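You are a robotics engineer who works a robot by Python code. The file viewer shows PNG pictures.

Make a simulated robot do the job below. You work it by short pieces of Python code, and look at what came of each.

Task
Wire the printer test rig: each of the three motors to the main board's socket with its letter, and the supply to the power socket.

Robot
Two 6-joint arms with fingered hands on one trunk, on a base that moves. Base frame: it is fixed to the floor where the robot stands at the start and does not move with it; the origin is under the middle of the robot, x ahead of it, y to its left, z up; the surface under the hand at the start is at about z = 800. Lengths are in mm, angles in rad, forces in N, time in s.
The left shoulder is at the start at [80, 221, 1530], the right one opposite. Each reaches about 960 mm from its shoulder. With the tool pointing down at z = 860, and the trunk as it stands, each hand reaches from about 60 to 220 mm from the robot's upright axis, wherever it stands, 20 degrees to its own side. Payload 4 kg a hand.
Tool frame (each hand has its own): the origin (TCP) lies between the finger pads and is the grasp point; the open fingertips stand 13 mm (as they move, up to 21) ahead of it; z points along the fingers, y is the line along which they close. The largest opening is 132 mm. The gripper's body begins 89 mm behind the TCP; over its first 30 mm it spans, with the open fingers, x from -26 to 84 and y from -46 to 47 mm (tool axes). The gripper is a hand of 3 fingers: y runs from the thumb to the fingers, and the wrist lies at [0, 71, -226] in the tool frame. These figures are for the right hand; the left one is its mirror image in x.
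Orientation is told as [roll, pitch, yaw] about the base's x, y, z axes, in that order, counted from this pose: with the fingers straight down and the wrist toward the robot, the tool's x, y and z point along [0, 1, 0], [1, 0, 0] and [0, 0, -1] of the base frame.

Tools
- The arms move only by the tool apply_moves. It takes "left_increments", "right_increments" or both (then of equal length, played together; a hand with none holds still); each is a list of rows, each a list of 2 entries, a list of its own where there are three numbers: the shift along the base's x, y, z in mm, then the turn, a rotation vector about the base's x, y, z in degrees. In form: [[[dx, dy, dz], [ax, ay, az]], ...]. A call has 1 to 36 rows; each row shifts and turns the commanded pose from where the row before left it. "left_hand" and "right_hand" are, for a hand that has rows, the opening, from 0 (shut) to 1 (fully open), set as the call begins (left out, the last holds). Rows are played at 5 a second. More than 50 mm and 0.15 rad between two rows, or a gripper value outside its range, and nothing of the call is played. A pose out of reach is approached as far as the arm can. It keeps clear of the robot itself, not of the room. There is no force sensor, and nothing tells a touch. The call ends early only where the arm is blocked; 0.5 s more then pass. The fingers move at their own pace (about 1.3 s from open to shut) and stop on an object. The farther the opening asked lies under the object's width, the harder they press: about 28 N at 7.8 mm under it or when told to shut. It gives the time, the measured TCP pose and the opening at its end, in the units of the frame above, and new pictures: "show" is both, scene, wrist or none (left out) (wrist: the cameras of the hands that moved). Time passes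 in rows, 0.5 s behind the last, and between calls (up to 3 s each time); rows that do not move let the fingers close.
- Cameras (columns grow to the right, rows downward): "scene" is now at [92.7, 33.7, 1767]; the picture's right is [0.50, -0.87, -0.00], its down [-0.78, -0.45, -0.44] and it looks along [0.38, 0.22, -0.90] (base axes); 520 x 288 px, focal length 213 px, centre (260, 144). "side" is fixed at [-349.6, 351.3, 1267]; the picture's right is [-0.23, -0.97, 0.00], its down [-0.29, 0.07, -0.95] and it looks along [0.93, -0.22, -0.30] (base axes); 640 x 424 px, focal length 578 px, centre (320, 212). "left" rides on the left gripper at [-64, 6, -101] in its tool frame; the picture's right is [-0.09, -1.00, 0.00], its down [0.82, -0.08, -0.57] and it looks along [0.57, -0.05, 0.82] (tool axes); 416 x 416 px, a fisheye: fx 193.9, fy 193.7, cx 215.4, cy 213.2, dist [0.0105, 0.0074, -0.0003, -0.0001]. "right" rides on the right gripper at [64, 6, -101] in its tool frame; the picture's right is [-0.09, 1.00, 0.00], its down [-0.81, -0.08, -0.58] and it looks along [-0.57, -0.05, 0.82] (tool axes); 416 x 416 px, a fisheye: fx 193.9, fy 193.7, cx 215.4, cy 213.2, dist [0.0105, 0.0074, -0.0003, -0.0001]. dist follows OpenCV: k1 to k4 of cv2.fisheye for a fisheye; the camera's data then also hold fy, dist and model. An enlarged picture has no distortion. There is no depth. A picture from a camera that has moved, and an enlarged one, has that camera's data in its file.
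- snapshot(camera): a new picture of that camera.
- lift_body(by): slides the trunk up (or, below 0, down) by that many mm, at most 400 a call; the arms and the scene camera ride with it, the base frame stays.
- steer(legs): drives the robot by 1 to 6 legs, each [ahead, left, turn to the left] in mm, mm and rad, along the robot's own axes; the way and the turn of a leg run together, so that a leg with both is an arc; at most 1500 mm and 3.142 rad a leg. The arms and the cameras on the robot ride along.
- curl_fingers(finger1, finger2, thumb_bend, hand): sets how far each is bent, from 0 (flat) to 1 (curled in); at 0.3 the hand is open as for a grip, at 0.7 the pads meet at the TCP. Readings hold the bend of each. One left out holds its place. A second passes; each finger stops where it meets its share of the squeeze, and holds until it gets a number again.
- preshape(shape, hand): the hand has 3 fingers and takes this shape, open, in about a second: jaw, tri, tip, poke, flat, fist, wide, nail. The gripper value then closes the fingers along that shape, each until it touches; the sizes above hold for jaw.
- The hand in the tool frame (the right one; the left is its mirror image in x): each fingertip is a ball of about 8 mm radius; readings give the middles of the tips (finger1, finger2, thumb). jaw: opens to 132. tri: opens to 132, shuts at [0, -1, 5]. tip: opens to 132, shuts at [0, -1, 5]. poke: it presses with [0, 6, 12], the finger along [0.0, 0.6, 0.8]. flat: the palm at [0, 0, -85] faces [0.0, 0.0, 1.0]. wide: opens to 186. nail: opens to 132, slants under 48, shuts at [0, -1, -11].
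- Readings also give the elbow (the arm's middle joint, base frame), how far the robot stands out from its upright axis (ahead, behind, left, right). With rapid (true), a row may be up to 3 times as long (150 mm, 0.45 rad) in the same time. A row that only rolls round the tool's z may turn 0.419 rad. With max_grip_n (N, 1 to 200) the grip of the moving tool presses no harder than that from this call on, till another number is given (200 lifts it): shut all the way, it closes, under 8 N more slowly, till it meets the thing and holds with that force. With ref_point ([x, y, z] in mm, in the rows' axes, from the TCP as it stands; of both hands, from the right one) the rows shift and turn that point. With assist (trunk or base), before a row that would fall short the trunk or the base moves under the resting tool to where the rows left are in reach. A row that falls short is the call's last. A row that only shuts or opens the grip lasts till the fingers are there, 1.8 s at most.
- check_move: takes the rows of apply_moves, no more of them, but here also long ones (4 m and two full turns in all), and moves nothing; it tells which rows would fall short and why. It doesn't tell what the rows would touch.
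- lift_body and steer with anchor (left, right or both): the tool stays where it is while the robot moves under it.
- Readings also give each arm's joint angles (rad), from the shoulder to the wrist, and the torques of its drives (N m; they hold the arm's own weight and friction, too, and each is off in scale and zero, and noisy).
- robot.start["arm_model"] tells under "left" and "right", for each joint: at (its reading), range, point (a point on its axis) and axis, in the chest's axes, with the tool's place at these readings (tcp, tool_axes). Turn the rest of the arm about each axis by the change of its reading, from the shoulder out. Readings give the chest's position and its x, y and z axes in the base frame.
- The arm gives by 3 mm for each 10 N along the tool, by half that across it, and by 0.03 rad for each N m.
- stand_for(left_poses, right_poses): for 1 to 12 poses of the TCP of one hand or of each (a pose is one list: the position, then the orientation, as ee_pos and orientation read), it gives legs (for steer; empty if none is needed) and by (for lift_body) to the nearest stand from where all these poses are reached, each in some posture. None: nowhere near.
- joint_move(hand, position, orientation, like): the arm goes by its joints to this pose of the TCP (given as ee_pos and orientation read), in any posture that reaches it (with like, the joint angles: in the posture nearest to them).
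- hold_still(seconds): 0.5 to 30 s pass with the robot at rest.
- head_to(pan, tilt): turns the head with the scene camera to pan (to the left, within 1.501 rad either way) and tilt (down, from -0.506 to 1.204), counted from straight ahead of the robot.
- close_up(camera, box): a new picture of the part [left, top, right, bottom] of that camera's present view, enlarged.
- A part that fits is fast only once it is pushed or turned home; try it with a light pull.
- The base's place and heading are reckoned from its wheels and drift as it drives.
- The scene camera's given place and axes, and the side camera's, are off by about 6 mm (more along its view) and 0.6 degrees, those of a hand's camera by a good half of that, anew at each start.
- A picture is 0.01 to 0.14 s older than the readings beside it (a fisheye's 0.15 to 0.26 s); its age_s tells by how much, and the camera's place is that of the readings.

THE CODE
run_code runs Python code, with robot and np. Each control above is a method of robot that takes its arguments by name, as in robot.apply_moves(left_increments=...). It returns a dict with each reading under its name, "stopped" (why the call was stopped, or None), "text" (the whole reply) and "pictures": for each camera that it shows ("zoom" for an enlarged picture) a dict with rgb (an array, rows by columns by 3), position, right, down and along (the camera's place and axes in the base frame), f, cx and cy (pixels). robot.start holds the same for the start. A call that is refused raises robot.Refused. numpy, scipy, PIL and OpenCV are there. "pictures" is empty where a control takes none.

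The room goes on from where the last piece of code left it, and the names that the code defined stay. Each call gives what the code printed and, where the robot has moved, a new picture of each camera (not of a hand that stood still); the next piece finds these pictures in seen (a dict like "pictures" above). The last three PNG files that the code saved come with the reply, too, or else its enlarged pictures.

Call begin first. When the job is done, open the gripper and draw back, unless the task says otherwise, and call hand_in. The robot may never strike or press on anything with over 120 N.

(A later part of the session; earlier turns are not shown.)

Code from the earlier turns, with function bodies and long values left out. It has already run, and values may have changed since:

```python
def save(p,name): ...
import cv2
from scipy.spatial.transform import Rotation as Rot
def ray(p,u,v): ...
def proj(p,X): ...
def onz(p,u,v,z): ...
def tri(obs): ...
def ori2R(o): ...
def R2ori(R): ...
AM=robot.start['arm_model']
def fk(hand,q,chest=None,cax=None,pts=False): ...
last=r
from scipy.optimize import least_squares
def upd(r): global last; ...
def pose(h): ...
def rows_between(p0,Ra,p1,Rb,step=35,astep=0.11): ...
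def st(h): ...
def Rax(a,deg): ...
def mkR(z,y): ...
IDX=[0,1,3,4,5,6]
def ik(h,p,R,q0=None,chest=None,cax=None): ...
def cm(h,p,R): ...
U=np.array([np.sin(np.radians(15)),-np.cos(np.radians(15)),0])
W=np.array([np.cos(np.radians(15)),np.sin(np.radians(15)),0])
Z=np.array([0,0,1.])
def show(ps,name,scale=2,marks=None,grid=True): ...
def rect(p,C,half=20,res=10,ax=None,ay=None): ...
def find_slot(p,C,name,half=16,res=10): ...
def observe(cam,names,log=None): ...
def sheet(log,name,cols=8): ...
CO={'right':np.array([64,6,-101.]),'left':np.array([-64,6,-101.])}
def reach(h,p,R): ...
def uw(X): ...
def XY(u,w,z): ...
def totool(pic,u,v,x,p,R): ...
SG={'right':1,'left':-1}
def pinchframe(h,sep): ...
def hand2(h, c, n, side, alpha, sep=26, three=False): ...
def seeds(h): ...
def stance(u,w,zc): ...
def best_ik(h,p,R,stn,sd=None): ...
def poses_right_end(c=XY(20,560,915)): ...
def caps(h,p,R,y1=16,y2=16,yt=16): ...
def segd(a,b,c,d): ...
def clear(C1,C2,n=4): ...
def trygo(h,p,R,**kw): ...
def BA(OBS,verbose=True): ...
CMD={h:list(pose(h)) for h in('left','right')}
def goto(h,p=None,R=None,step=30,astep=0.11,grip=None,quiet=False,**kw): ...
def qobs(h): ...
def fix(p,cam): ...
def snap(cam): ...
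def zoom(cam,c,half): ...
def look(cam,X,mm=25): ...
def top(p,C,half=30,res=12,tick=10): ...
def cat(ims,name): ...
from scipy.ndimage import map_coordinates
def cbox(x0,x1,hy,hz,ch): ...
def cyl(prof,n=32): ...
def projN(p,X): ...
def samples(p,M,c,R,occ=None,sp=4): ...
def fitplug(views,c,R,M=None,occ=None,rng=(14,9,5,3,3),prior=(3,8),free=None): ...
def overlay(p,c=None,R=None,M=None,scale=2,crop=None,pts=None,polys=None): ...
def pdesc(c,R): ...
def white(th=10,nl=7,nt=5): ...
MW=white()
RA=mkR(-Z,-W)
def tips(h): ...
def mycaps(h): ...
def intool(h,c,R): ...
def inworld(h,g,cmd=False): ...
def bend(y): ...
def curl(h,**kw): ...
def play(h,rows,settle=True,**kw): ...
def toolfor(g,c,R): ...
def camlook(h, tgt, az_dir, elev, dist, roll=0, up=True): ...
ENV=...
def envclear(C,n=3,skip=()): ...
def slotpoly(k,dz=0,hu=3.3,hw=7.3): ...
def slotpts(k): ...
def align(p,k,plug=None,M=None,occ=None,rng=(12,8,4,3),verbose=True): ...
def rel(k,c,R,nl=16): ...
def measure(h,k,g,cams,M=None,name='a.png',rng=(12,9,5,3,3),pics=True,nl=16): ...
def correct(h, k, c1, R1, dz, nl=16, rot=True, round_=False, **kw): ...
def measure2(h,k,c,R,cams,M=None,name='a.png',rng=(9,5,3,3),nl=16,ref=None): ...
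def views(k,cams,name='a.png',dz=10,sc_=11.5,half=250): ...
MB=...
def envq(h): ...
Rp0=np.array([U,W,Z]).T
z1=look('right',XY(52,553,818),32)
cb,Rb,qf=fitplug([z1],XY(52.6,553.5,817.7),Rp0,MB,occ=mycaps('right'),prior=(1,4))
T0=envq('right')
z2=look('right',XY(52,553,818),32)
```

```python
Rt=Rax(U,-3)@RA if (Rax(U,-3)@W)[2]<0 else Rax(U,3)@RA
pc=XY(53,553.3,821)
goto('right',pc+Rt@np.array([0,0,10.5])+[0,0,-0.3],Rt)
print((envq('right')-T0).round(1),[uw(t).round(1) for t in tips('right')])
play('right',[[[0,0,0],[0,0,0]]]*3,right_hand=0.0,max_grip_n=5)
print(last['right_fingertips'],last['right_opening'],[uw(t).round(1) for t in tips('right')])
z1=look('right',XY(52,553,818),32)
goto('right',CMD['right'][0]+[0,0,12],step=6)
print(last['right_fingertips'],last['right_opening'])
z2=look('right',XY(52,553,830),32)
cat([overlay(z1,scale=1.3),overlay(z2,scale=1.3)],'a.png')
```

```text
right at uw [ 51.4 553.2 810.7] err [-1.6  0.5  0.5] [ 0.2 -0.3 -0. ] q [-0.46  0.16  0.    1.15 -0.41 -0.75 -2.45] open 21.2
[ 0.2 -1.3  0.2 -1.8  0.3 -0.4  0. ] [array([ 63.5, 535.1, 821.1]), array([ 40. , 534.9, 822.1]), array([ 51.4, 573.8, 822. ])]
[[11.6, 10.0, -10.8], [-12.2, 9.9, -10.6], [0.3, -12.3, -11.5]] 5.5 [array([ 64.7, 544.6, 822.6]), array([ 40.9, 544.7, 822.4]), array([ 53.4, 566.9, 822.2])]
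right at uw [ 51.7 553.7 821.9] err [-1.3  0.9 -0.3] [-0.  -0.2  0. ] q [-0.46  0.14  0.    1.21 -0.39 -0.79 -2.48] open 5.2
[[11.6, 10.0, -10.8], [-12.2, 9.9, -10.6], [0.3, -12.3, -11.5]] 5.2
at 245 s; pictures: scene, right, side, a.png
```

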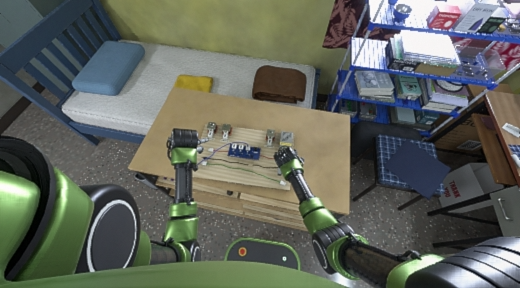

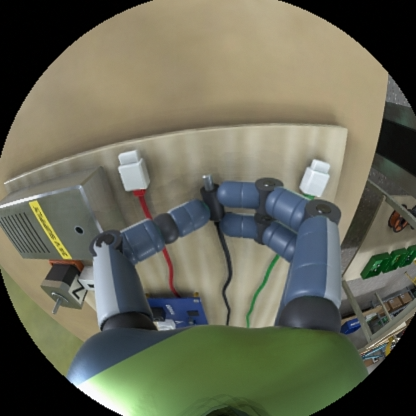

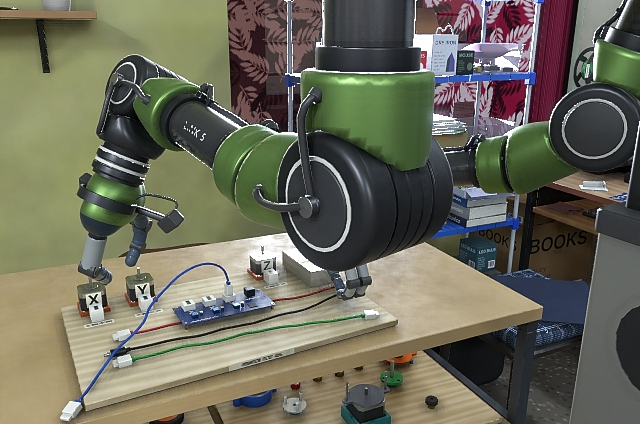

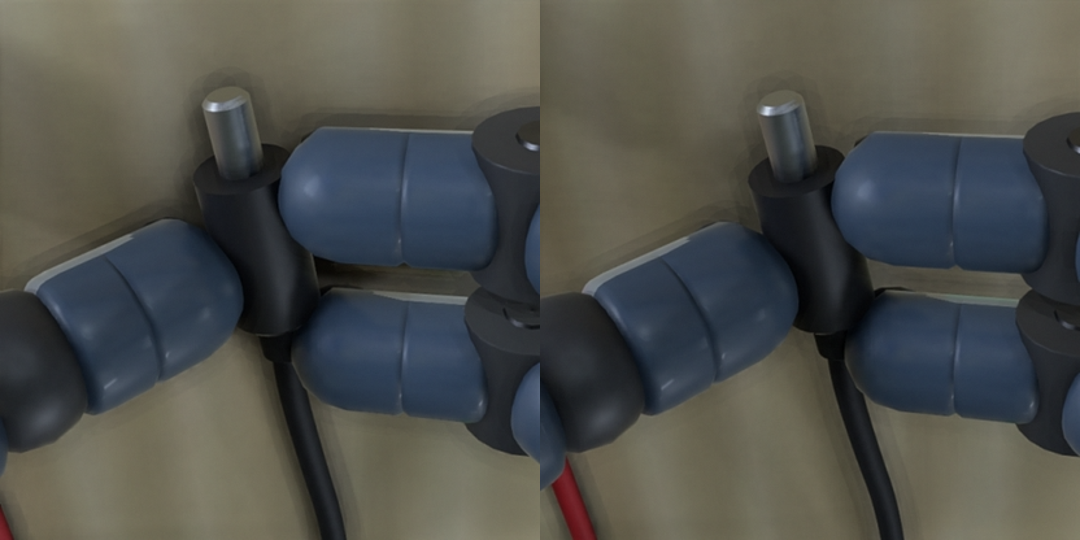

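```python
p=CMD['right'][0]
goto('right',p+XY(-4,-24,0),step=8)
goto('right',CMD['right'][0]+[0,0,-10],step=4)
play('right',[[[0,0,0],[0,0,0]]]*2,right_hand=14/132)
goto('right',CMD['right'][0]+[0,0,20],step=6)
goto('right',XY(50,540,890),RA,step=20)
upd(robot.preshape(shape='jaw',hand='right'))
RF=mkR(-Z,-U)
# fingers at y=+28 -> u=52 ; far finger at w=614
print(reach('right',XY(80,601.5,880),RF))
trygo('right',XY(80,601.5,880),RF,grip=40/132)
trygo('right',XY(80,601.5,852),RF,step=8)
print([uw(t).round(1) for t in tips('right')],envclear(mycaps('right')))
z1=look('right',XY(65,610,825),40);zs=look('side',XY(65,610,835))
cat([overlay(z1,scale=1.8,pts=tips('right')),overlay(zs,scale=1.6)],'a.png')
```

```text
right at uw [ 49.5 528.7 823.3] err [ 0.5 -0.1  1.1] [-0.  -0.2  0. ] q [-0.5   0.09  0.    1.28 -0.41 -0.82 -2.44] open 5.1
right at uw [ 48.3 528.6 812. ] err [-0.7 -0.1 -0.2] [-0.  -0.2  0. ] q [-0.5   0.1   0.    1.24 -0.43 -0.79 -2.42] open 5.1
right at uw [ 48.7 528.9 832.7] err [-0.3  0.2  0.5] [-0.  -0.2  0. ] q [-0.5   0.08  0.    1.32 -0.4  -0.85 -2.46] open 14.7
right at uw [ 49.  540.8 890.9] err [-1.   0.8  0.9] [-0.3 -0.1 -0. ] q [-0.5   0.04  0.    1.52 -0.39 -0.97 -2.52] open 14.7
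(True, 'every row is in reach\nright fingertips at the last pose, as now bent (base frame): [[573.0, 142.0, 873.0], [596.0, 147.0, 873.0], [621.0, 8.0, 875.0]]')
right at uw [ 80.5 603.  879.3] err [ 0.5  1.5 -0.7] [-0.2  0.2 -0.3] q [-0.44  0.48  0.    0.88 -0.62 -1.68 -1.09] open 40.3
right at uw [ 80.2 602.7 851.7] err [ 0.2  1.2 -0.3] [-0.2  0.2 -0.3] q [-0.44  0.53  0.    0.71 -0.62 -1.59 -1.02] open 40.3
[array([ 52.1, 590.7, 845.4]), array([ 52.5, 614.2, 846.1]), array([109.8, 602.9, 847.5])] [(-2.6, 'f22', 'supply'), (9.7, 'f21', 'supply'), (21.2, 'f12', 'supply')]
at 260 s; pictures: scene, right, side, a.png
```

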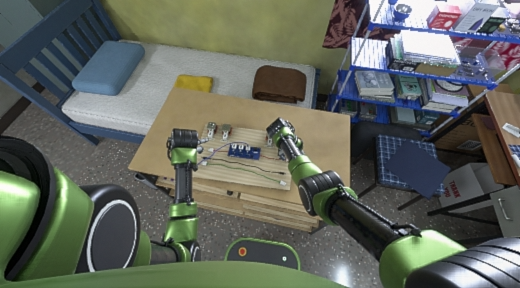

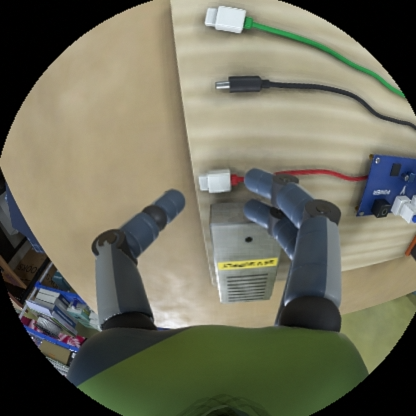

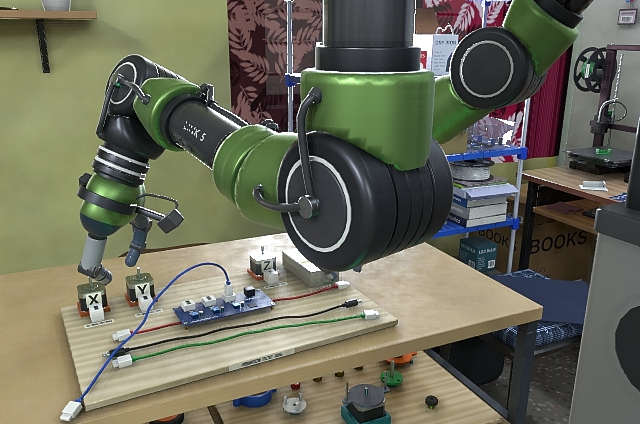

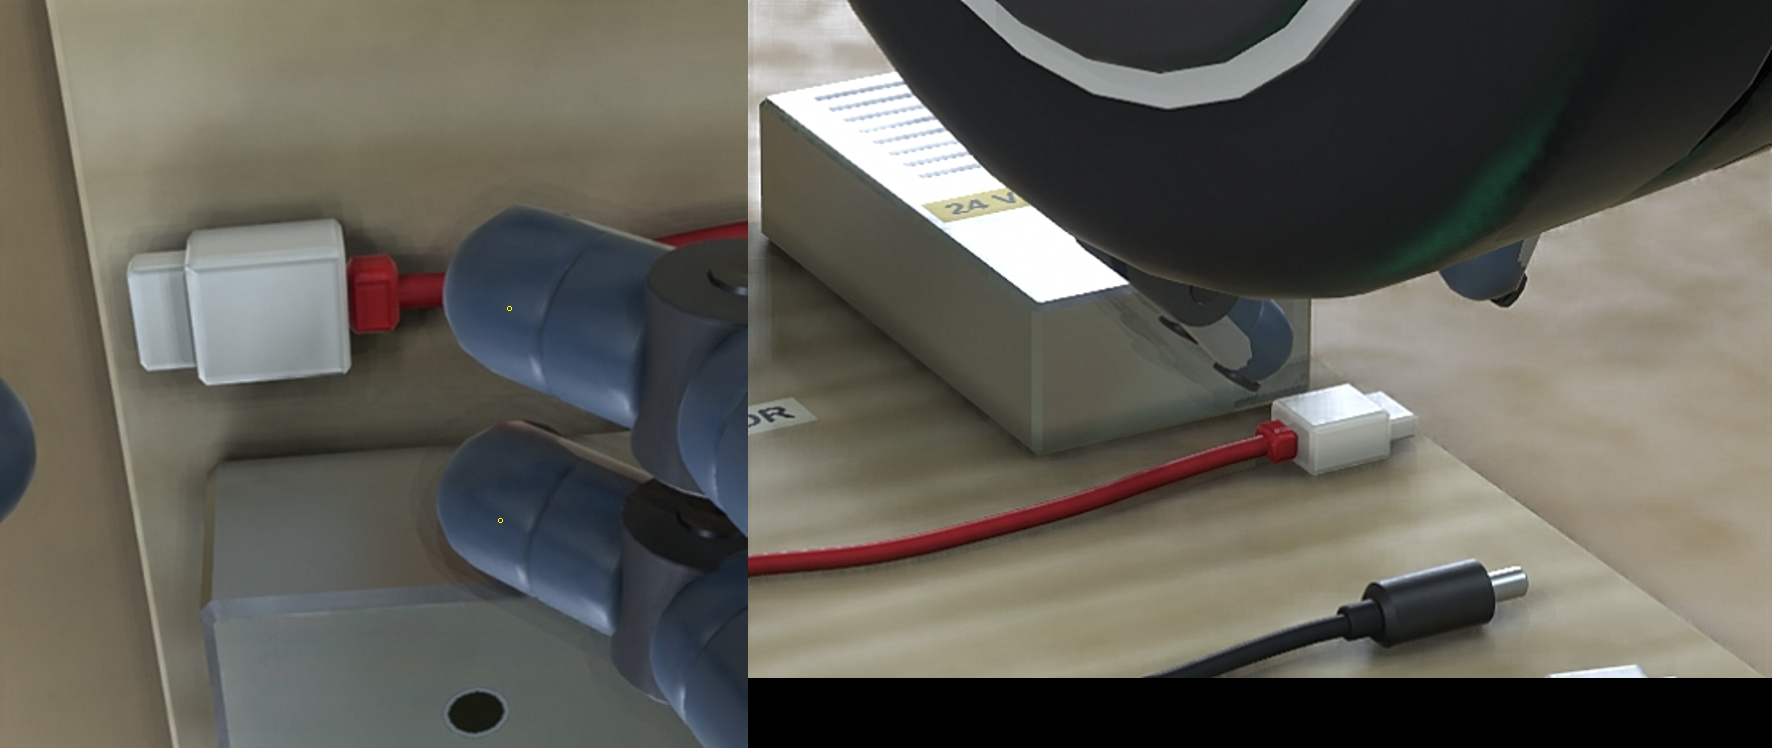

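```python
a=uw(onz(z1,330/1.8,452/1.8,812));b=uw(onz(z1,330/1.8,594/1.8,844));print(a,b)
ENV['supply']=([24,min(a[1],b[1]),812],[86,746,845]);ENV['base']=([-388,449,790],[97,750,812]);ENV['pcb']=([-225,580,812],[-65,650,823])
if min(a[1],b[1])>624.5:
    goto('right',XY(81,600.8,827),RF,step=5)
    z1=look('right',XY(65,605,820),40)
    goto('right',XY(81,574,827),RF,step=5)
    z2=look('right',XY(65,578,820),40)
    goto('right',XY(80,575.5,827),RF,quiet=True)
    goto('right',XY(80,575.5,860),RF,step=8)
    cat([overlay(z1,scale=1.3),overlay(z2,scale=1.3)],'a.png')
```

```text
[ 68.985 626.117 812.   ] [ 70.283 624.135 844.   ]
at 260 s; pictures: none, as the robot has not moved
```

```python
goto('right',XY(81,599.6,827),RF,step=5)
z1=look('right',XY(65,605,820),40)
goto('right',XY(81,574,827),RF,step=5)
z2=look('right',XY(65,578,820),40)
goto('right',XY(80,575.5,827),RF,quiet=True)
goto('right',XY(80,575.5,860),RF,step=8)
cat([overlay(z1,scale=1.3),overlay(z2,scale=1.3)],'a.png')
```

```text
right at uw [ 80.5 600.6 825.9] err [-0.5  1.  -1.1] [-0.1  0.2 -0.3] q [-0.44  0.6   0.    0.51 -0.62 -1.48 -0.94] open 41.4
right at uw [ 80.8 574.5 826.6] err [-0.2  0.5 -0.4] [-0.2  0.2 -0.3] q [-0.46  0.47  0.    0.73 -0.61 -1.57 -0.98] open 41.4
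right at uw [ 79.6 576.7 860.3] err [-0.4  1.2  0.3] [-0.1  0.3 -0.1] q [-0.47  0.42  0.    0.92 -0.61 -1.68 -1.06] open 40.6
at 268 s; pictures: scene, right, side, a.png
```

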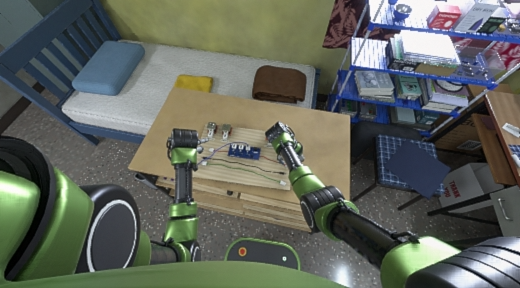

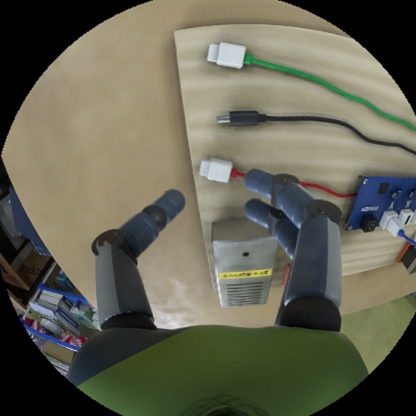

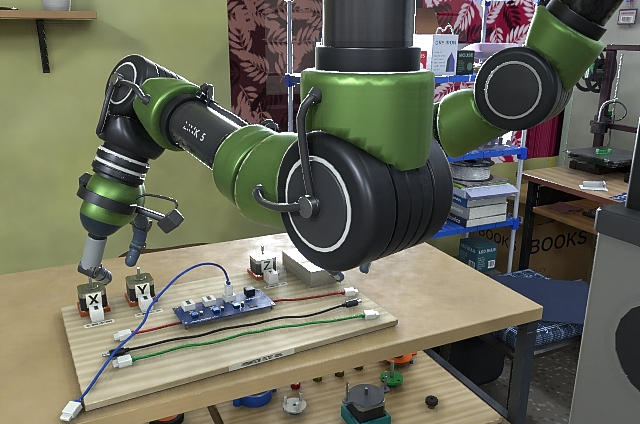

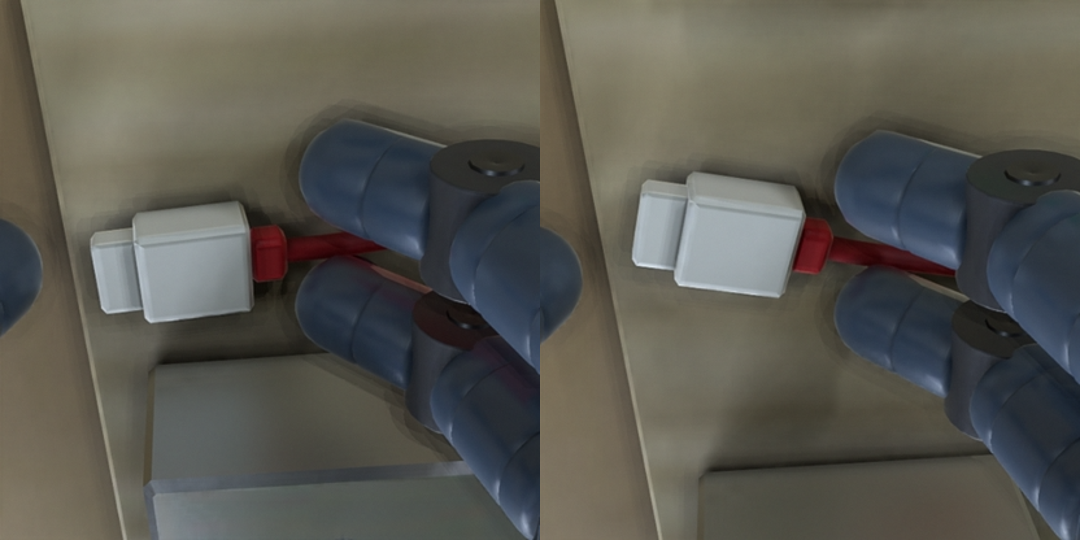

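```python
def fitflat(views,c,R,M=None,occ=None,rng=(22,14,9,5,3)):
    M=M or MW;c=np.array(c,float)
    ims=[cv2.GaussianBlur(p['rgb'].astype(np.float32),(0,0),1.0) for p in views]
    for k in rng:
        data=[]
        for p,im in zip(views,ims):
            X,N=samples(p,M,c,R,occ)
            if len(X)<3: continue
            q=projN(p,c+X@R.T);s=np.arange(-k-1,k+1.01,.5);pts=q[:,None]+s[None,:,None]*N[:,None]
            v=np.stack([map_coordinates(im[...,ch],[pts[...,1],pts[...,0]],order=1,mode='nearest') for ch in range(3)],-1)
            dv=v[:,2:]-v[:,:-2];g=np.linalg.norm(dv,axis=2)+2*np.linalg.norm(dv-dv.mean(2,keepdims=True),axis=2);ss=s[1:-1]
            j=np.argmax(g*np.exp(-.5*(ss/(k*1.5))**2),1);data.append((p,X,N,q+ss[j][:,None]*N))
        def f(x):
            Rn=Rot.from_rotvec([0,0,x[2]]).as_matrix()@R;cn=c+[x[0],x[1],0]
            return np.concatenate([((projN(p,cn+X@Rn.T)-T)*N).sum(1) for p,X,N,T in data])
        s_=least_squares(f,np.zeros(3),loss='cauchy',f_scale=max(1,k/4),x_scale=[1,1,.05])
        c=c+[s_.x[0],s_.x[1],0];R=Rot.from_rotvec([0,0,s_.x[2]]).as_matrix()@R
    rs=np.abs(s_.fun);return c,R,(len(rs),round(float(np.median(rs)),2),round(float((rs<1.5).mean()),2))
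def graspA(h,c,R,zt=826.0,tilt=3,off=0.5):
    # vertical hand, camera on the nose side; thumb lowered by tilt
    n=R[:,0]*[1,1,0];n/=np.linalg.norm(n);x=SG[h]*n;y=np.cross(-Z,x)
    Rt=mkR(-Z,y);Rt=Rax(np.cross(y,Z),tilt)@Rt
    return np.r_[c[:2],zt-4.5]-Rt@np.array([0,off,4.5]),Rt
z1=look('right',XY(76,571,817),28)
c,R,qf=fitflat([z1],XY(76,570,816.7),Rax(Z,-13)@Rp0,occ=mycaps('right'));print(pdesc(c,R),qf)
im0=overlay(z1,c,R,scale=1.3)
pg,Rg=graspA('right',c,R);print(uw(pg),uw(Rg[:,1]),envclear(caps('right',pg,Rg,20,20,21),4,skip=('base',)))
trygo('right',pg+[0,0,50],Rg,grip=24/132)
trygo('right',pg+[0,0,12],Rg)
z2=look('right',c,32)
c,R,qf=fitflat([z2],c,R,occ=mycaps('right'),rng=(12,8,4,3));print(pdesc(c,R),qf,[(R.T@(t-c)).round(1) for t in tips('right')])
cat([im0,overlay(z2,c,R,scale=1.3)],'a.png')
```

```text
c [ 72.7 571.8 816.7] n [ 0.956 -0.293  0.   ] a [0.293 0.956 0.   ] b [0. 0. 1.] (146, 0.48, 0.95)
[ 72.947 572.527 825.968] [-0.293 -0.955  0.052] [(1.9, 't1', 'supply'), (3.2, 't0', 'supply'), (12.9, 't2', 'table'), (13.9, 't2', 'supply')]
right at uw [ 73.6 574.2 874. ] err [ 0.7  1.7 -2. ] [-0.4 -0.1 -0. ] q [-0.43  0.16  0.    1.34 -0.49 -1.05 -2.26] open 24.4
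right at uw [ 71.5 572.5 835.5] err [-1.4 -0.  -2.5] [-0.4 -0.1 -0.1] q [-0.44  0.19  0.    1.19 -0.53 -0.94 -2.18] open 24.4
c [ 74.8 570.6 816.7] n [ 0.956 -0.292  0.   ] a [0.292 0.956 0.   ] b [0. 0. 1.] (127, 0.46, 0.93) [array([  9.1, -19. ,  14.8]), array([-15.6, -19.6,  14.8]), array([-4. , 21.8, 14.3])]
at 273 s; pictures: scene, right, side, a.png
```

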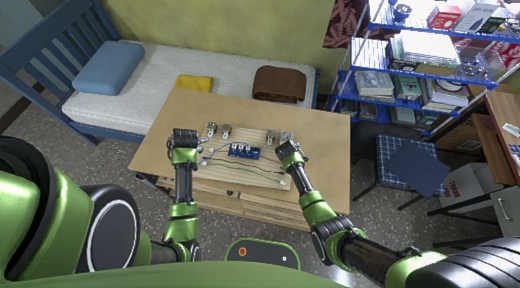

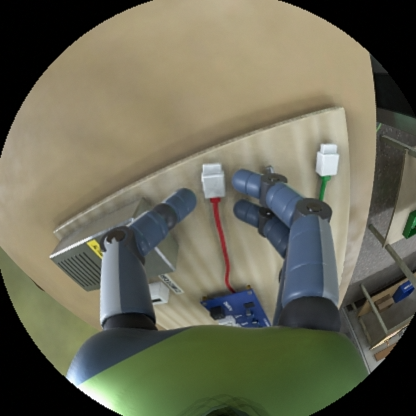

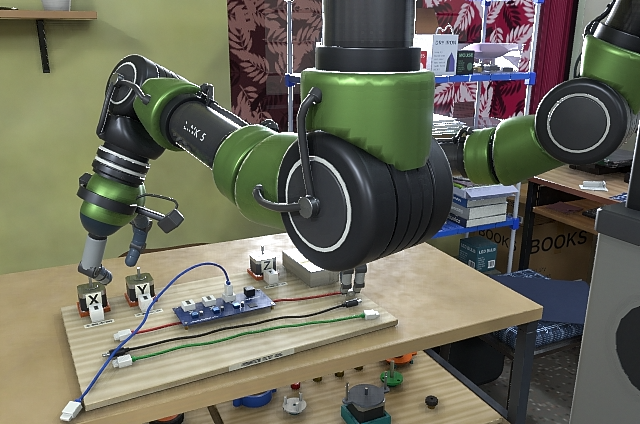

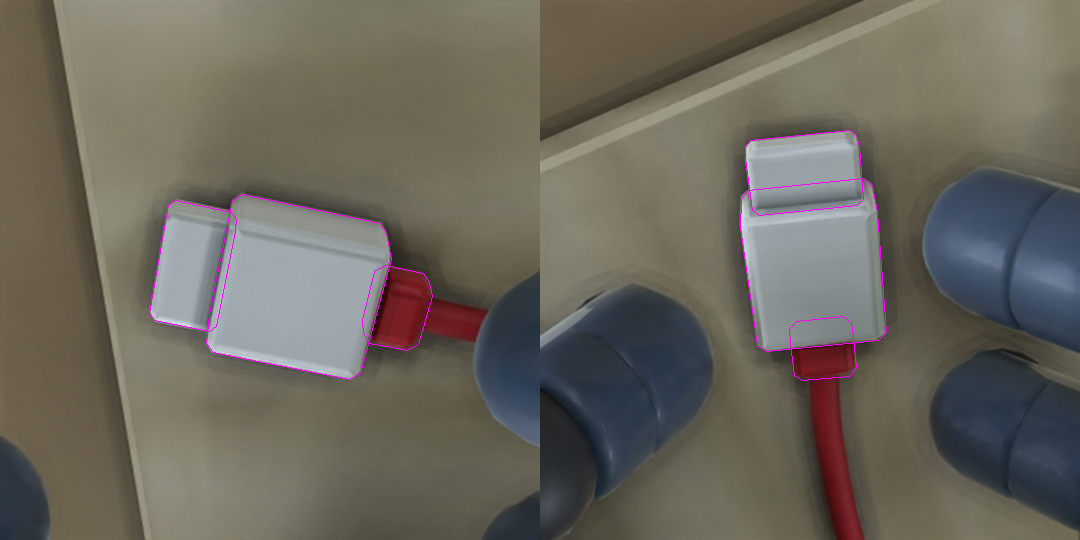

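```python
for h in('right','left'):
    for i in range(5):
        goto(h,CMD[h][0]+[0,0,3*(1 if i%2==0 else -1)*(i<4)],quiet=True)
        s=robot.snapshot(camera=h);pp=s['pictures'][h];p,Rt=pose(h)
        Rc=np.array([pp['right'],pp['down'],pp['along']]).T
        print(h,(Rt.T@(pp['position']-p)).round(1),(Rt.T@Rc[:,2]).round(3),uw(p-CMD[h][0]).round(1),uw(pp['position']-CMD[h][0]-CMD[h][1]@CO[h]).round(1),uw(fk(h,last[h+'_joint angles'])[0]-CMD[h][0]).round(1),s.get(h+'_ee_pos'),last[h+'_ee_pos'])
```

```text
right [  62.7    8.1 -102.5] [-0.574 -0.056  0.817] [ 1.   0.8 -1.7] [-1.6 -0.5  0.4] [ 1.6 -1.3  1.3] None [572.9, 77.0, 839.3]
right [ 63.8   6.1 -98.1] [-0.571 -0.056  0.819] [-1.   0.2  0.7] [-1.9  0.1 -1.7] [ 1.  -2.2  1.2] None [571.8, 78.7, 838.7]
right [  62.7    7.  -100.2] [-0.574 -0.05   0.817] [ 0.8  0.6 -1.5] [-1.6 -0.1 -1.7] [ 0.8 -2.1  0.5] None [572.7, 77.1, 839.5]
right [ 62.5   6.7 -99.9] [-0.572 -0.052  0.819] [1.1 0.4 0.5] [-1.3 -0.1 -0.1] [ 2.1 -1.9  1.2] None [572.6, 76.8, 838.5]
right [ 62.4   7.  -99.9] [-0.572 -0.053  0.819] [1.2 0.4 0.5] [-1.3 -0.2 -0.1] [ 2.1 -1.9  1.2] None [572.6, 76.7, 838.5]
left [ -64.3    4.8 -101.2] [ 0.573 -0.052  0.818] [-1.   0.1 -0.3] [-1.7 -1.2 -0.9] [ 1.5 -3.7  1. ] None [397.4, 449.2, 977.7]
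left [ -65.1    6.7 -102.3] [ 0.571 -0.054  0.819] [-2.   0.9 -1.9] [-0.7 -0.2 -1.2] [ 1.2 -3.2  1. ] None [397.9, 450.3, 973.1]
left [ -64.2    7.8 -101.2] [ 0.572 -0.053  0.819] [-1.6 -1.2 -0.7] [-0.1 -0.6 -0.4] [ 0.4 -2.6  1.9] None [396.0, 449.4, 977.3]
left [ -65.2    6.3 -101.1] [ 0.571 -0.053  0.819] [-0.6  1.4  0.9] [0.4 0.4 0.3] [ 1.3 -3.6  0.8] None [398.7, 449.1, 975.9]
left [ -65.2    6.3 -101.1] [ 0.572 -0.053  0.819] [-0.6  1.4  0.9] [0.4 0.4 0.4] [ 1.3 -3.6  0.8] None [398.7, 449.1, 975.9]
at 283 s; pictures: scene, side
```

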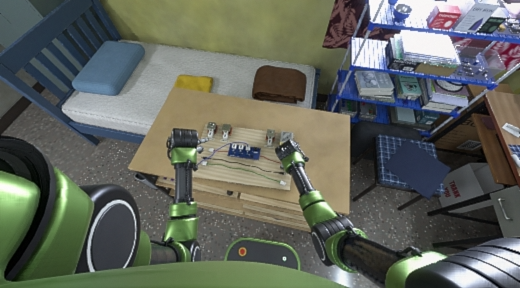

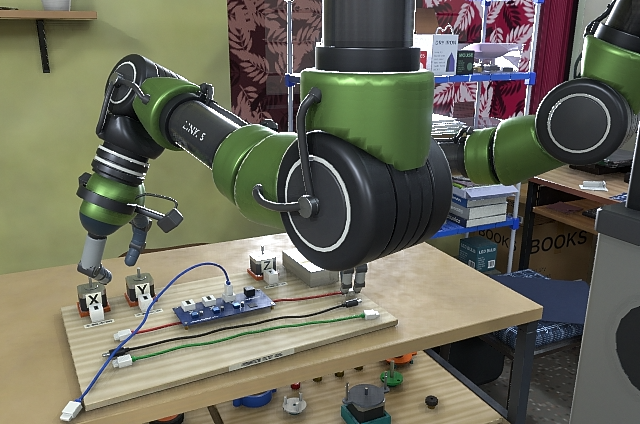

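```python
RCT={}
for h in('left','right'):
    a=np.array([-.572*SG[h],-.053,.8185]);rr=np.array([-.093,.9957*SG[h],0.]);rr-=a*(a@rr)/(a@a)
    a/=np.linalg.norm(a);rr/=np.linalg.norm(rr);RCT[h]=np.array([rr,np.cross(a,rr),a]).T
_pc={}
def pose(h):
    key=(h,last['time_s'])
    if key not in _pc:
        pp=robot.snapshot(camera=h)['pictures'][h]
        Rc=np.array([pp['right'],pp['down'],pp['along']]).T;u_,_,vt=np.linalg.svd(Rc);Rt=(u_@vt)@RCT[h].T
        _pc[key]=(pp['position']-Rt@CO[h],Rt)
    return _pc[key][0].copy(),_pc[key][1].copy()
for h in('left','right'): print(np.degrees(Rot.from_matrix(pose(h)[1]@ori2R(last[h+'_orientation']).T).as_rotvec()),uw(pose(h)[0]-CMD[h][0]))
def servo(h,p,R=None,n=2,tol=0.7,**kw):
    # go so that the measured pose equals p
    off=pose(h)[0]-CMD[h][0]
    if np.linalg.norm(off)>4: off*=0
    goto(h,p-off,R,quiet=True,**kw)
    for i in range(n):
        e=pose(h)[0]-p
        if np.linalg.norm(e)<tol or np.linalg.norm(e)>4: break
        goto(h,CMD[h][0]-0.8*e,quiet=True)
    print(h,'servo at',uw(pose(h)[0]).round(1),'err',uw(pose(h)[0]-p).round(1),'q',np.array(last[h+'_joint angles']).round(2))
z2=look('right',c,32)
c,R,qf=fitflat([z2],c,R,occ=mycaps('right'),rng=(12,8,4,3));print(pdesc(c,R),qf)
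pg,Rg=graspA('right',c,R,zt=826.2)
servo('right',pg+[0,0,4],Rg,step=4)
goto('right',CMD['right'][0]+[0,0,-4.3],step=3)
print([(R.T@(t-c)).round(1) for t in tips('right')])
play('right',[[[0,0,0],[0,0,0]]]*2,right_hand=0.0,max_grip_n=12)
goto('right',CMD['right'][0]+[0,0,14],step=4)
print(last['right_fingertips'])
z2=look('right',c+13*Z,24)
c1,R1,qf=fitplug([z2],c+13*Z,R,occ=mycaps('right'),prior=(1,4));G1=intool('right',c1,R1);print(pdesc(c1,R1),qf,G1)
overlay(z2,c1,R1,scale=1.5).save('a.png')
```

```text
[ 0.084  0.125 -0.131] [0.493 0.707 0.681]
[-0.018  0.064  0.051] [-0.593 -0.045 -0.547]
c [ 74.2 570.7 816.7] n [ 0.956 -0.292  0.   ] a [0.292 0.956 0.   ] b [0. 0. 1.] (122, 0.01, 0.98)
right servo at [ 74.7 572.1 829.4] err [ 0.3  0.7 -0.7] q [-0.43  0.19  0.    1.17 -0.54 -0.92 -2.18]
right at uw [ 76.1 574.3 826.8] err [-0.5  2.7  0.8] [-0.2 -0.4 -0.3] q [-0.43  0.19  0.    1.16 -0.55 -0.91 -2.17] open 23.8
[array([ 13.5, -15.9,   5.9]), array([-11.2, -16.4,   6.1]), array([ 0.6, 22.9,  5.2])]
right at uw [ 75.6 571.9 839.9] err [-1.1  0.3 -0.2] [-0.3 -0.  -0.2] q [-0.43  0.18  0.    1.21 -0.52 -0.95 -2.2 ] open 11.9
[[11.6, 11.8, 4.9], [-12.5, 12.9, 5.1], [0.8, -14.6, 4.8]]
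c [ 75.2 572.1 829.6] n [ 0.948 -0.317  0.033] a [0.314 0.946 0.075] b [-0.054 -0.06   0.997] (91, 0.05, 0.98) (array([-0.489, -0.612, 10.231]), array([[ 0.999,  0.022, -0.028],
       [ 0.025, -0.992,  0.125],
       [-0.025, -0.126, -0.992]]))
at 291 s; pictures: scene, right, side, a.png
```

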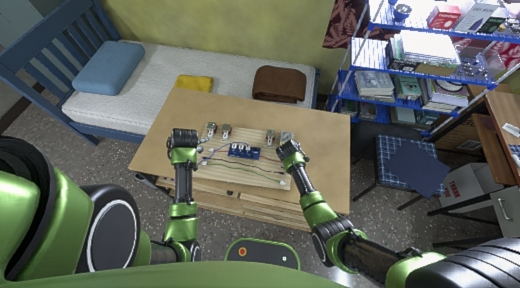

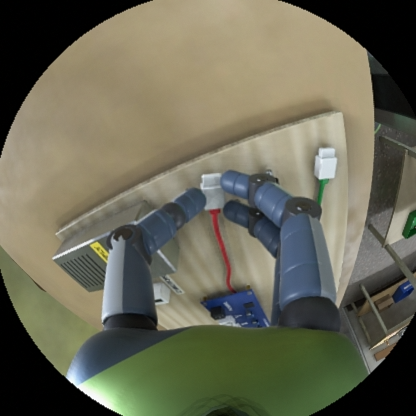

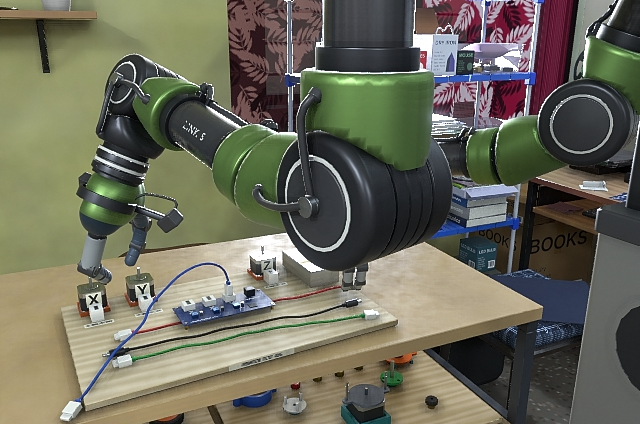

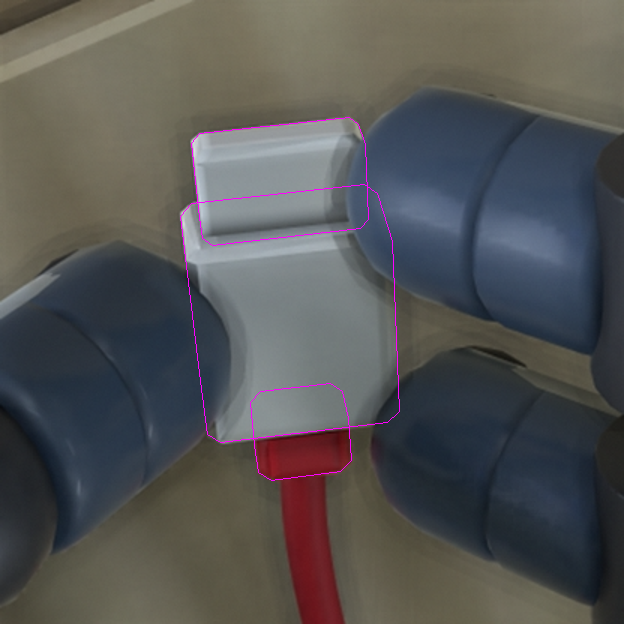

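```python
def margin(h,p,R,q0=None):
    q,e=ik(h,p,R,q0);rg=np.array(AM[h]['range'])[IDX]
    return (round(float(min((q[IDX]-rg[:,0]).min(),(rg[:,1]-q[IDX]).min())),2) if e<1 else -1),q
def plugR(az,dn):
    n=Rax(Z,az)@U;n=n*np.cos(np.radians(dn))-Z*np.sin(np.radians(dn));a=Rax(Z,az)@W
    return np.array([n,a,np.cross(n,a)]).T
for az in(0,-12,-22):
  for dn in(40,48):
    ch=XY(28,582,872);Rh=plugR(az,dn);p1,Rt1=toolfor(G1,ch,Rh);p2,Rt2=hand2('left',ch-2*Rh[:,0],Rh[:,0],-Rh[:,1],30)
    m1,q1=margin('right',p1,Rt1);m1b,_=margin('right',p1-50*Rt1[:,2],Rt1,q1);m2,q2=margin('left',p2,Rt2)
    print(az,dn,m1,m1b,q1.round(2),m2,q2.round(2),envclear(caps('right',p1,Rt1,25,25,25),1),envclear(caps('left',p2,Rt2,20,74,22),1))
```

```text
0 40 -1 -1 [-0.17  0.13  0.    1.28  0.6  -0.75 -3.  ] 0.8 [-0.26  0.08  0.    1.31  0.23 -1.21 -0.68] [(26.0, 't2', 'supply')] [(32.1, 't0', 'base')]
0 48 -1 -1 [-0.15  0.12  0.    1.29  0.7  -0.74 -3.  ] 0.73 [-0.33  0.09  0.    1.35  0.08 -1.28 -0.57] [(25.7, 't2', 'supply')] [(37.5, 't2', 'base')]
-12 40 0.05 0.05 [-0.15  0.08  0.    1.29  0.63 -0.61 -2.95] 0.76 [-0.21  0.15  0.    1.22  0.27 -1.25 -0.94] [(26.5, 't2', 'supply')] [(32.1, 't0', 'base')]
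-12 48 -1 -1 [-0.13  0.06  0.    1.28  0.77 -0.58 -3.  ] 0.72 [-0.27  0.14  0.    1.28  0.12 -1.29 -0.84] [(26.3, 't2', 'supply')] [(37.5, 't2', 'base')]
-22 40 0.43 0.36 [-0.2   0.02  0.    1.36  0.35 -0.51 -2.58] 0.72 [-0.18  0.22  0.    1.12  0.29 -1.28 -1.15] [(27.4, 't2', 'supply')] [(32.1, 't0', 'base')]
-22 48 0.1 0.09 [-0.15  0.    0.    1.3   0.74 -0.43 -2.9 ] 0.71 [-0.24  0.19  0.    1.21  0.14 -1.3  -1.05] [(27.2, 't2', 'supply')] [(35.7, 't2', 'supply')]
at 291 s; pictures: none, as the robot has not moved
```

```python
ch=XY(28,578,872);Rh=plugR(-22,40);p1,Rt1=toolfor(G1,ch,Rh)
goto('right',XY(60,572,858),step=10)
trygo('right',p1,Rt1,step=8,astep=0.07)
c,R=inworld('right',G1)
zr=look('right',c,22);c,R,qf=fitplug([zr],c,R,occ=mycaps('right'),prior=(1,4));print(pdesc(c,R),qf,intool('right',c,R)[0],last['right_fingertips'])
p2,R2=hand2('left',c-2*R[:,0],R[:,0],-R[:,1],30)
curl('left',finger1=bend(20),thumb_bend=bend(20),finger2=0.3)
way=p2-100*R2[:,2]+[0,0,25]
if trygo('left',XY(-180,490,990),R2) and trygo('left',way,R2): trygo('left',p2-35*R2[:,2],R2,step=15)
print(clear(mycaps('right'),mycaps('left')))
zl=look('left',c,24);zr=look('right',c,22);occ=mycaps('right')+mycaps('left')
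c1,R1,qf=fitplug([zl,zr],c,R,occ=occ,rng=(14,9,5,3,3),prior=(2,4));print(pdesc(c1,R1),qf,intool('right',c1,R1))
cat([overlay(zl,c1,R1,scale=1.6,pts=tips('left')),overlay(zr,c1,R1,scale=1.6)],'a.png')
```

```text
right at uw [ 58.3 571.9 856.5] err [-1.7 -0.1 -1.5] [-0.4  0.  -0.2] q [-0.46  0.19  0.    1.25 -0.52 -1.01 -2.19] open 10.6
right at uw [ 34.  577.1 877.9] err [-0.9  1.1 -1.4] [-0.3  0.1 -0.2] q [-0.21  0.    0.    1.38  0.34 -0.52 -2.56] open 8.0
c [ 31.8 577.3 874.8] n [ 0.571 -0.235 -0.786] a [-0.017  0.954 -0.298] b [0.821 0.184 0.541] (49, 1.54, 0.41) [0.456 0.166 3.733] [[12.1, 10.7, 4.6], [-12.2, 6.7, 3.7], [-0.8, -10.1, 2.1]]
left tips [[-12.1, 21.0, 5.5], [11.5, 74.2, 4.9], [0.2, -21.6, 4.2]] [0.62, 0.3, 0.62]
NO: left hand would fall short: row 4 (row 4: joint 5 at its end (1 is at the shoulder); short by 10.0 mm and 0.035 rad; the last pose is in reach with the trunk moved by 50.0 mm; with assist the robot looks for a place from which the rows are in reach)
[(311.0, 'f21', 'f22'), (312.1, 'f22', 'f22'), (317.7, 'f20', 'f22'), (319.9, 'f21', 'f21')]
c [ 31.3 577.3 876.1] n [ 0.569 -0.115 -0.814] a [-0.386  0.837 -0.389] b [0.726 0.535 0.432] (44, 1.42, 0.43) (array([-0.697,  0.413,  3.237]), array([[ 0.968, -0.235,  0.084],
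       [-0.116, -0.722, -0.682],
       [ 0.221,  0.65 , -0.727]]))
at 298 s; pictures: scene, right, side, a.png
```

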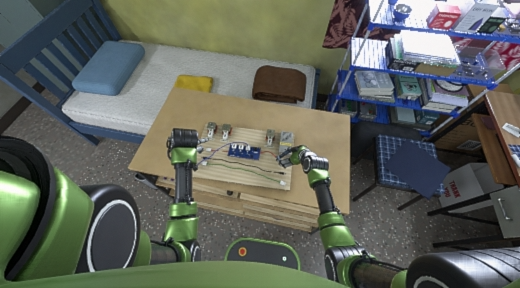

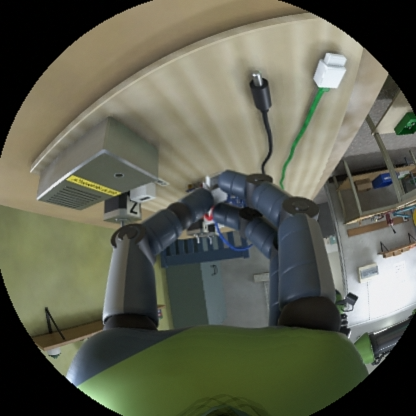

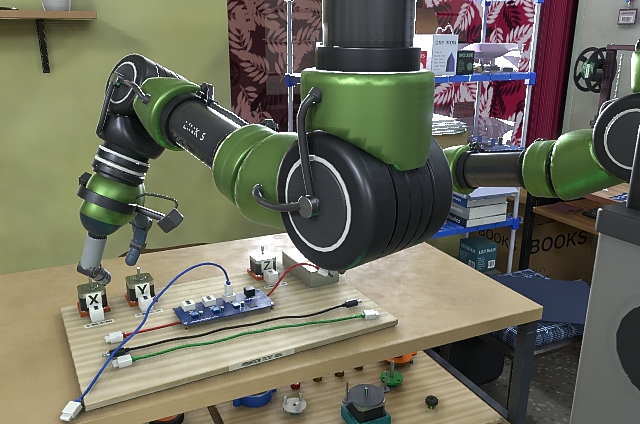

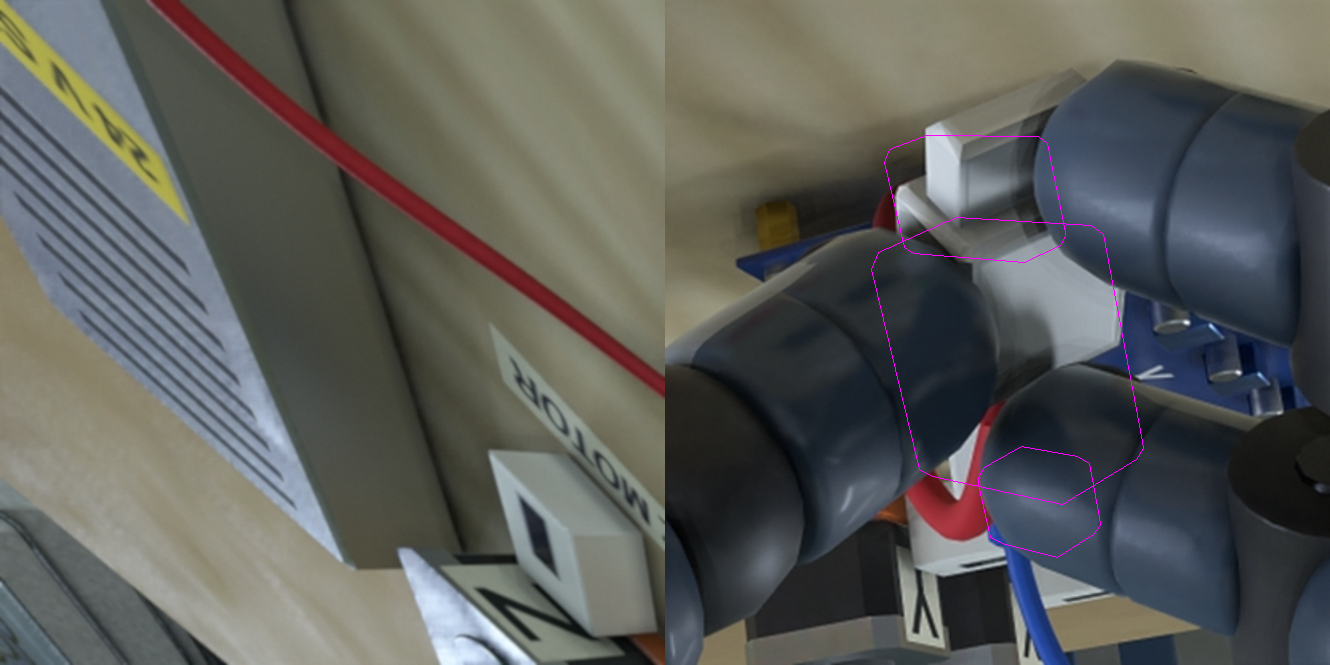

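```python
Rg2=mkR(-Z,-(Rax(Z,-8)@W))
goto('right',XY(70,572,840),Rg2,step=12,astep=0.1,settle=False,quiet=True)
goto('right',XY(119,574,832),Rg2,step=12,settle=False,quiet=True)
goto('right',XY(121,580,825),Rg2,step=5)
print(last['right_fingertips'])
z1=look('right',XY(120,580,815),35)
play('right',[[[0,0,0],[0,0,0]]]*2,right_hand=30/132)
upd(robot.hold_still(seconds=1))
z2=look('right',XY(120,580,815),35);zs=look('side',XY(120,580,815))
cat([overlay(z1,scale=1.3),overlay(z2,scale=1.3),overlay(zs,scale=1.2)],'a.png')
```

```text
right at uw [122.6 580.9 825.6] err [1.6 0.9 0.6] [-0.3 -0.  -0.1] q [-0.31  0.12  0.    1.23 -0.43 -0.76 -2.46] open 0.4
[[12.0, 2.4, 3.2], [-12.2, 2.0, 2.4], [0.2, -4.1, 0.1]]
at 307 s; pictures: scene, right, side, a.png
```

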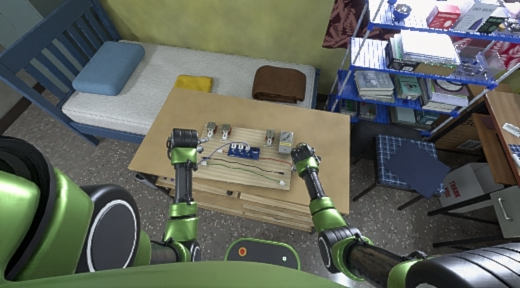

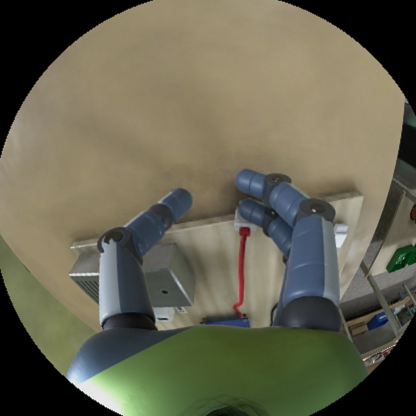

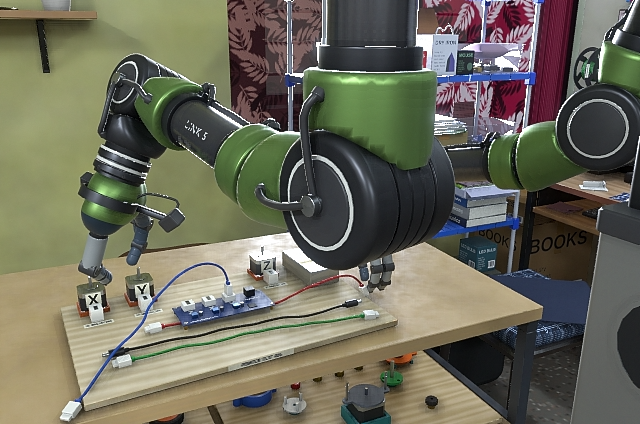

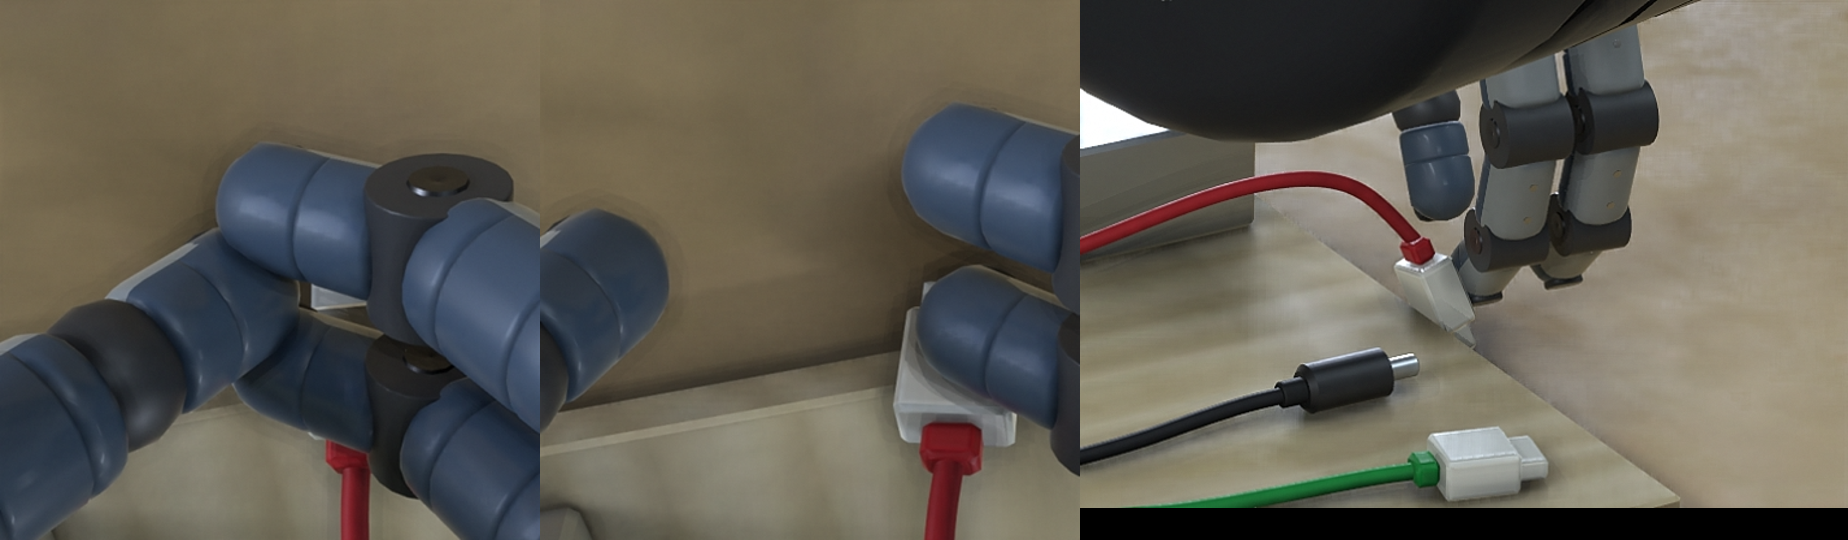

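```python
goto('right',CMD['right'][0]+XY(8,0,35),step=8)
goto('right',XY(120,570,880),Rg2@Rax([0,1,0],15))
upd(robot.hold_still(seconds=2))
z2=look('right',XY(92,565,820),35);zs=look('side',XY(70,570,825))
cat([overlay(z2,scale=1.5),overlay(zs,scale=1.5)],'a.png')
```

```text
right at uw [127.8 581.6 859.1] err [-1.2  1.6 -0.9] [-0.2 -0.1 -0.2] q [-0.3   0.09  0.    1.37 -0.38 -0.85 -2.54] open 29.3
right at uw [118.4 571.6 878.7] err [-1.6  1.6 -1.3] [ 0.1 -0.1 -0.1] q [-0.44  0.14  0.    1.34 -0.64 -1.06 -2.45] open 29.3
at 312 s; pictures: scene, right, side, a.png
```

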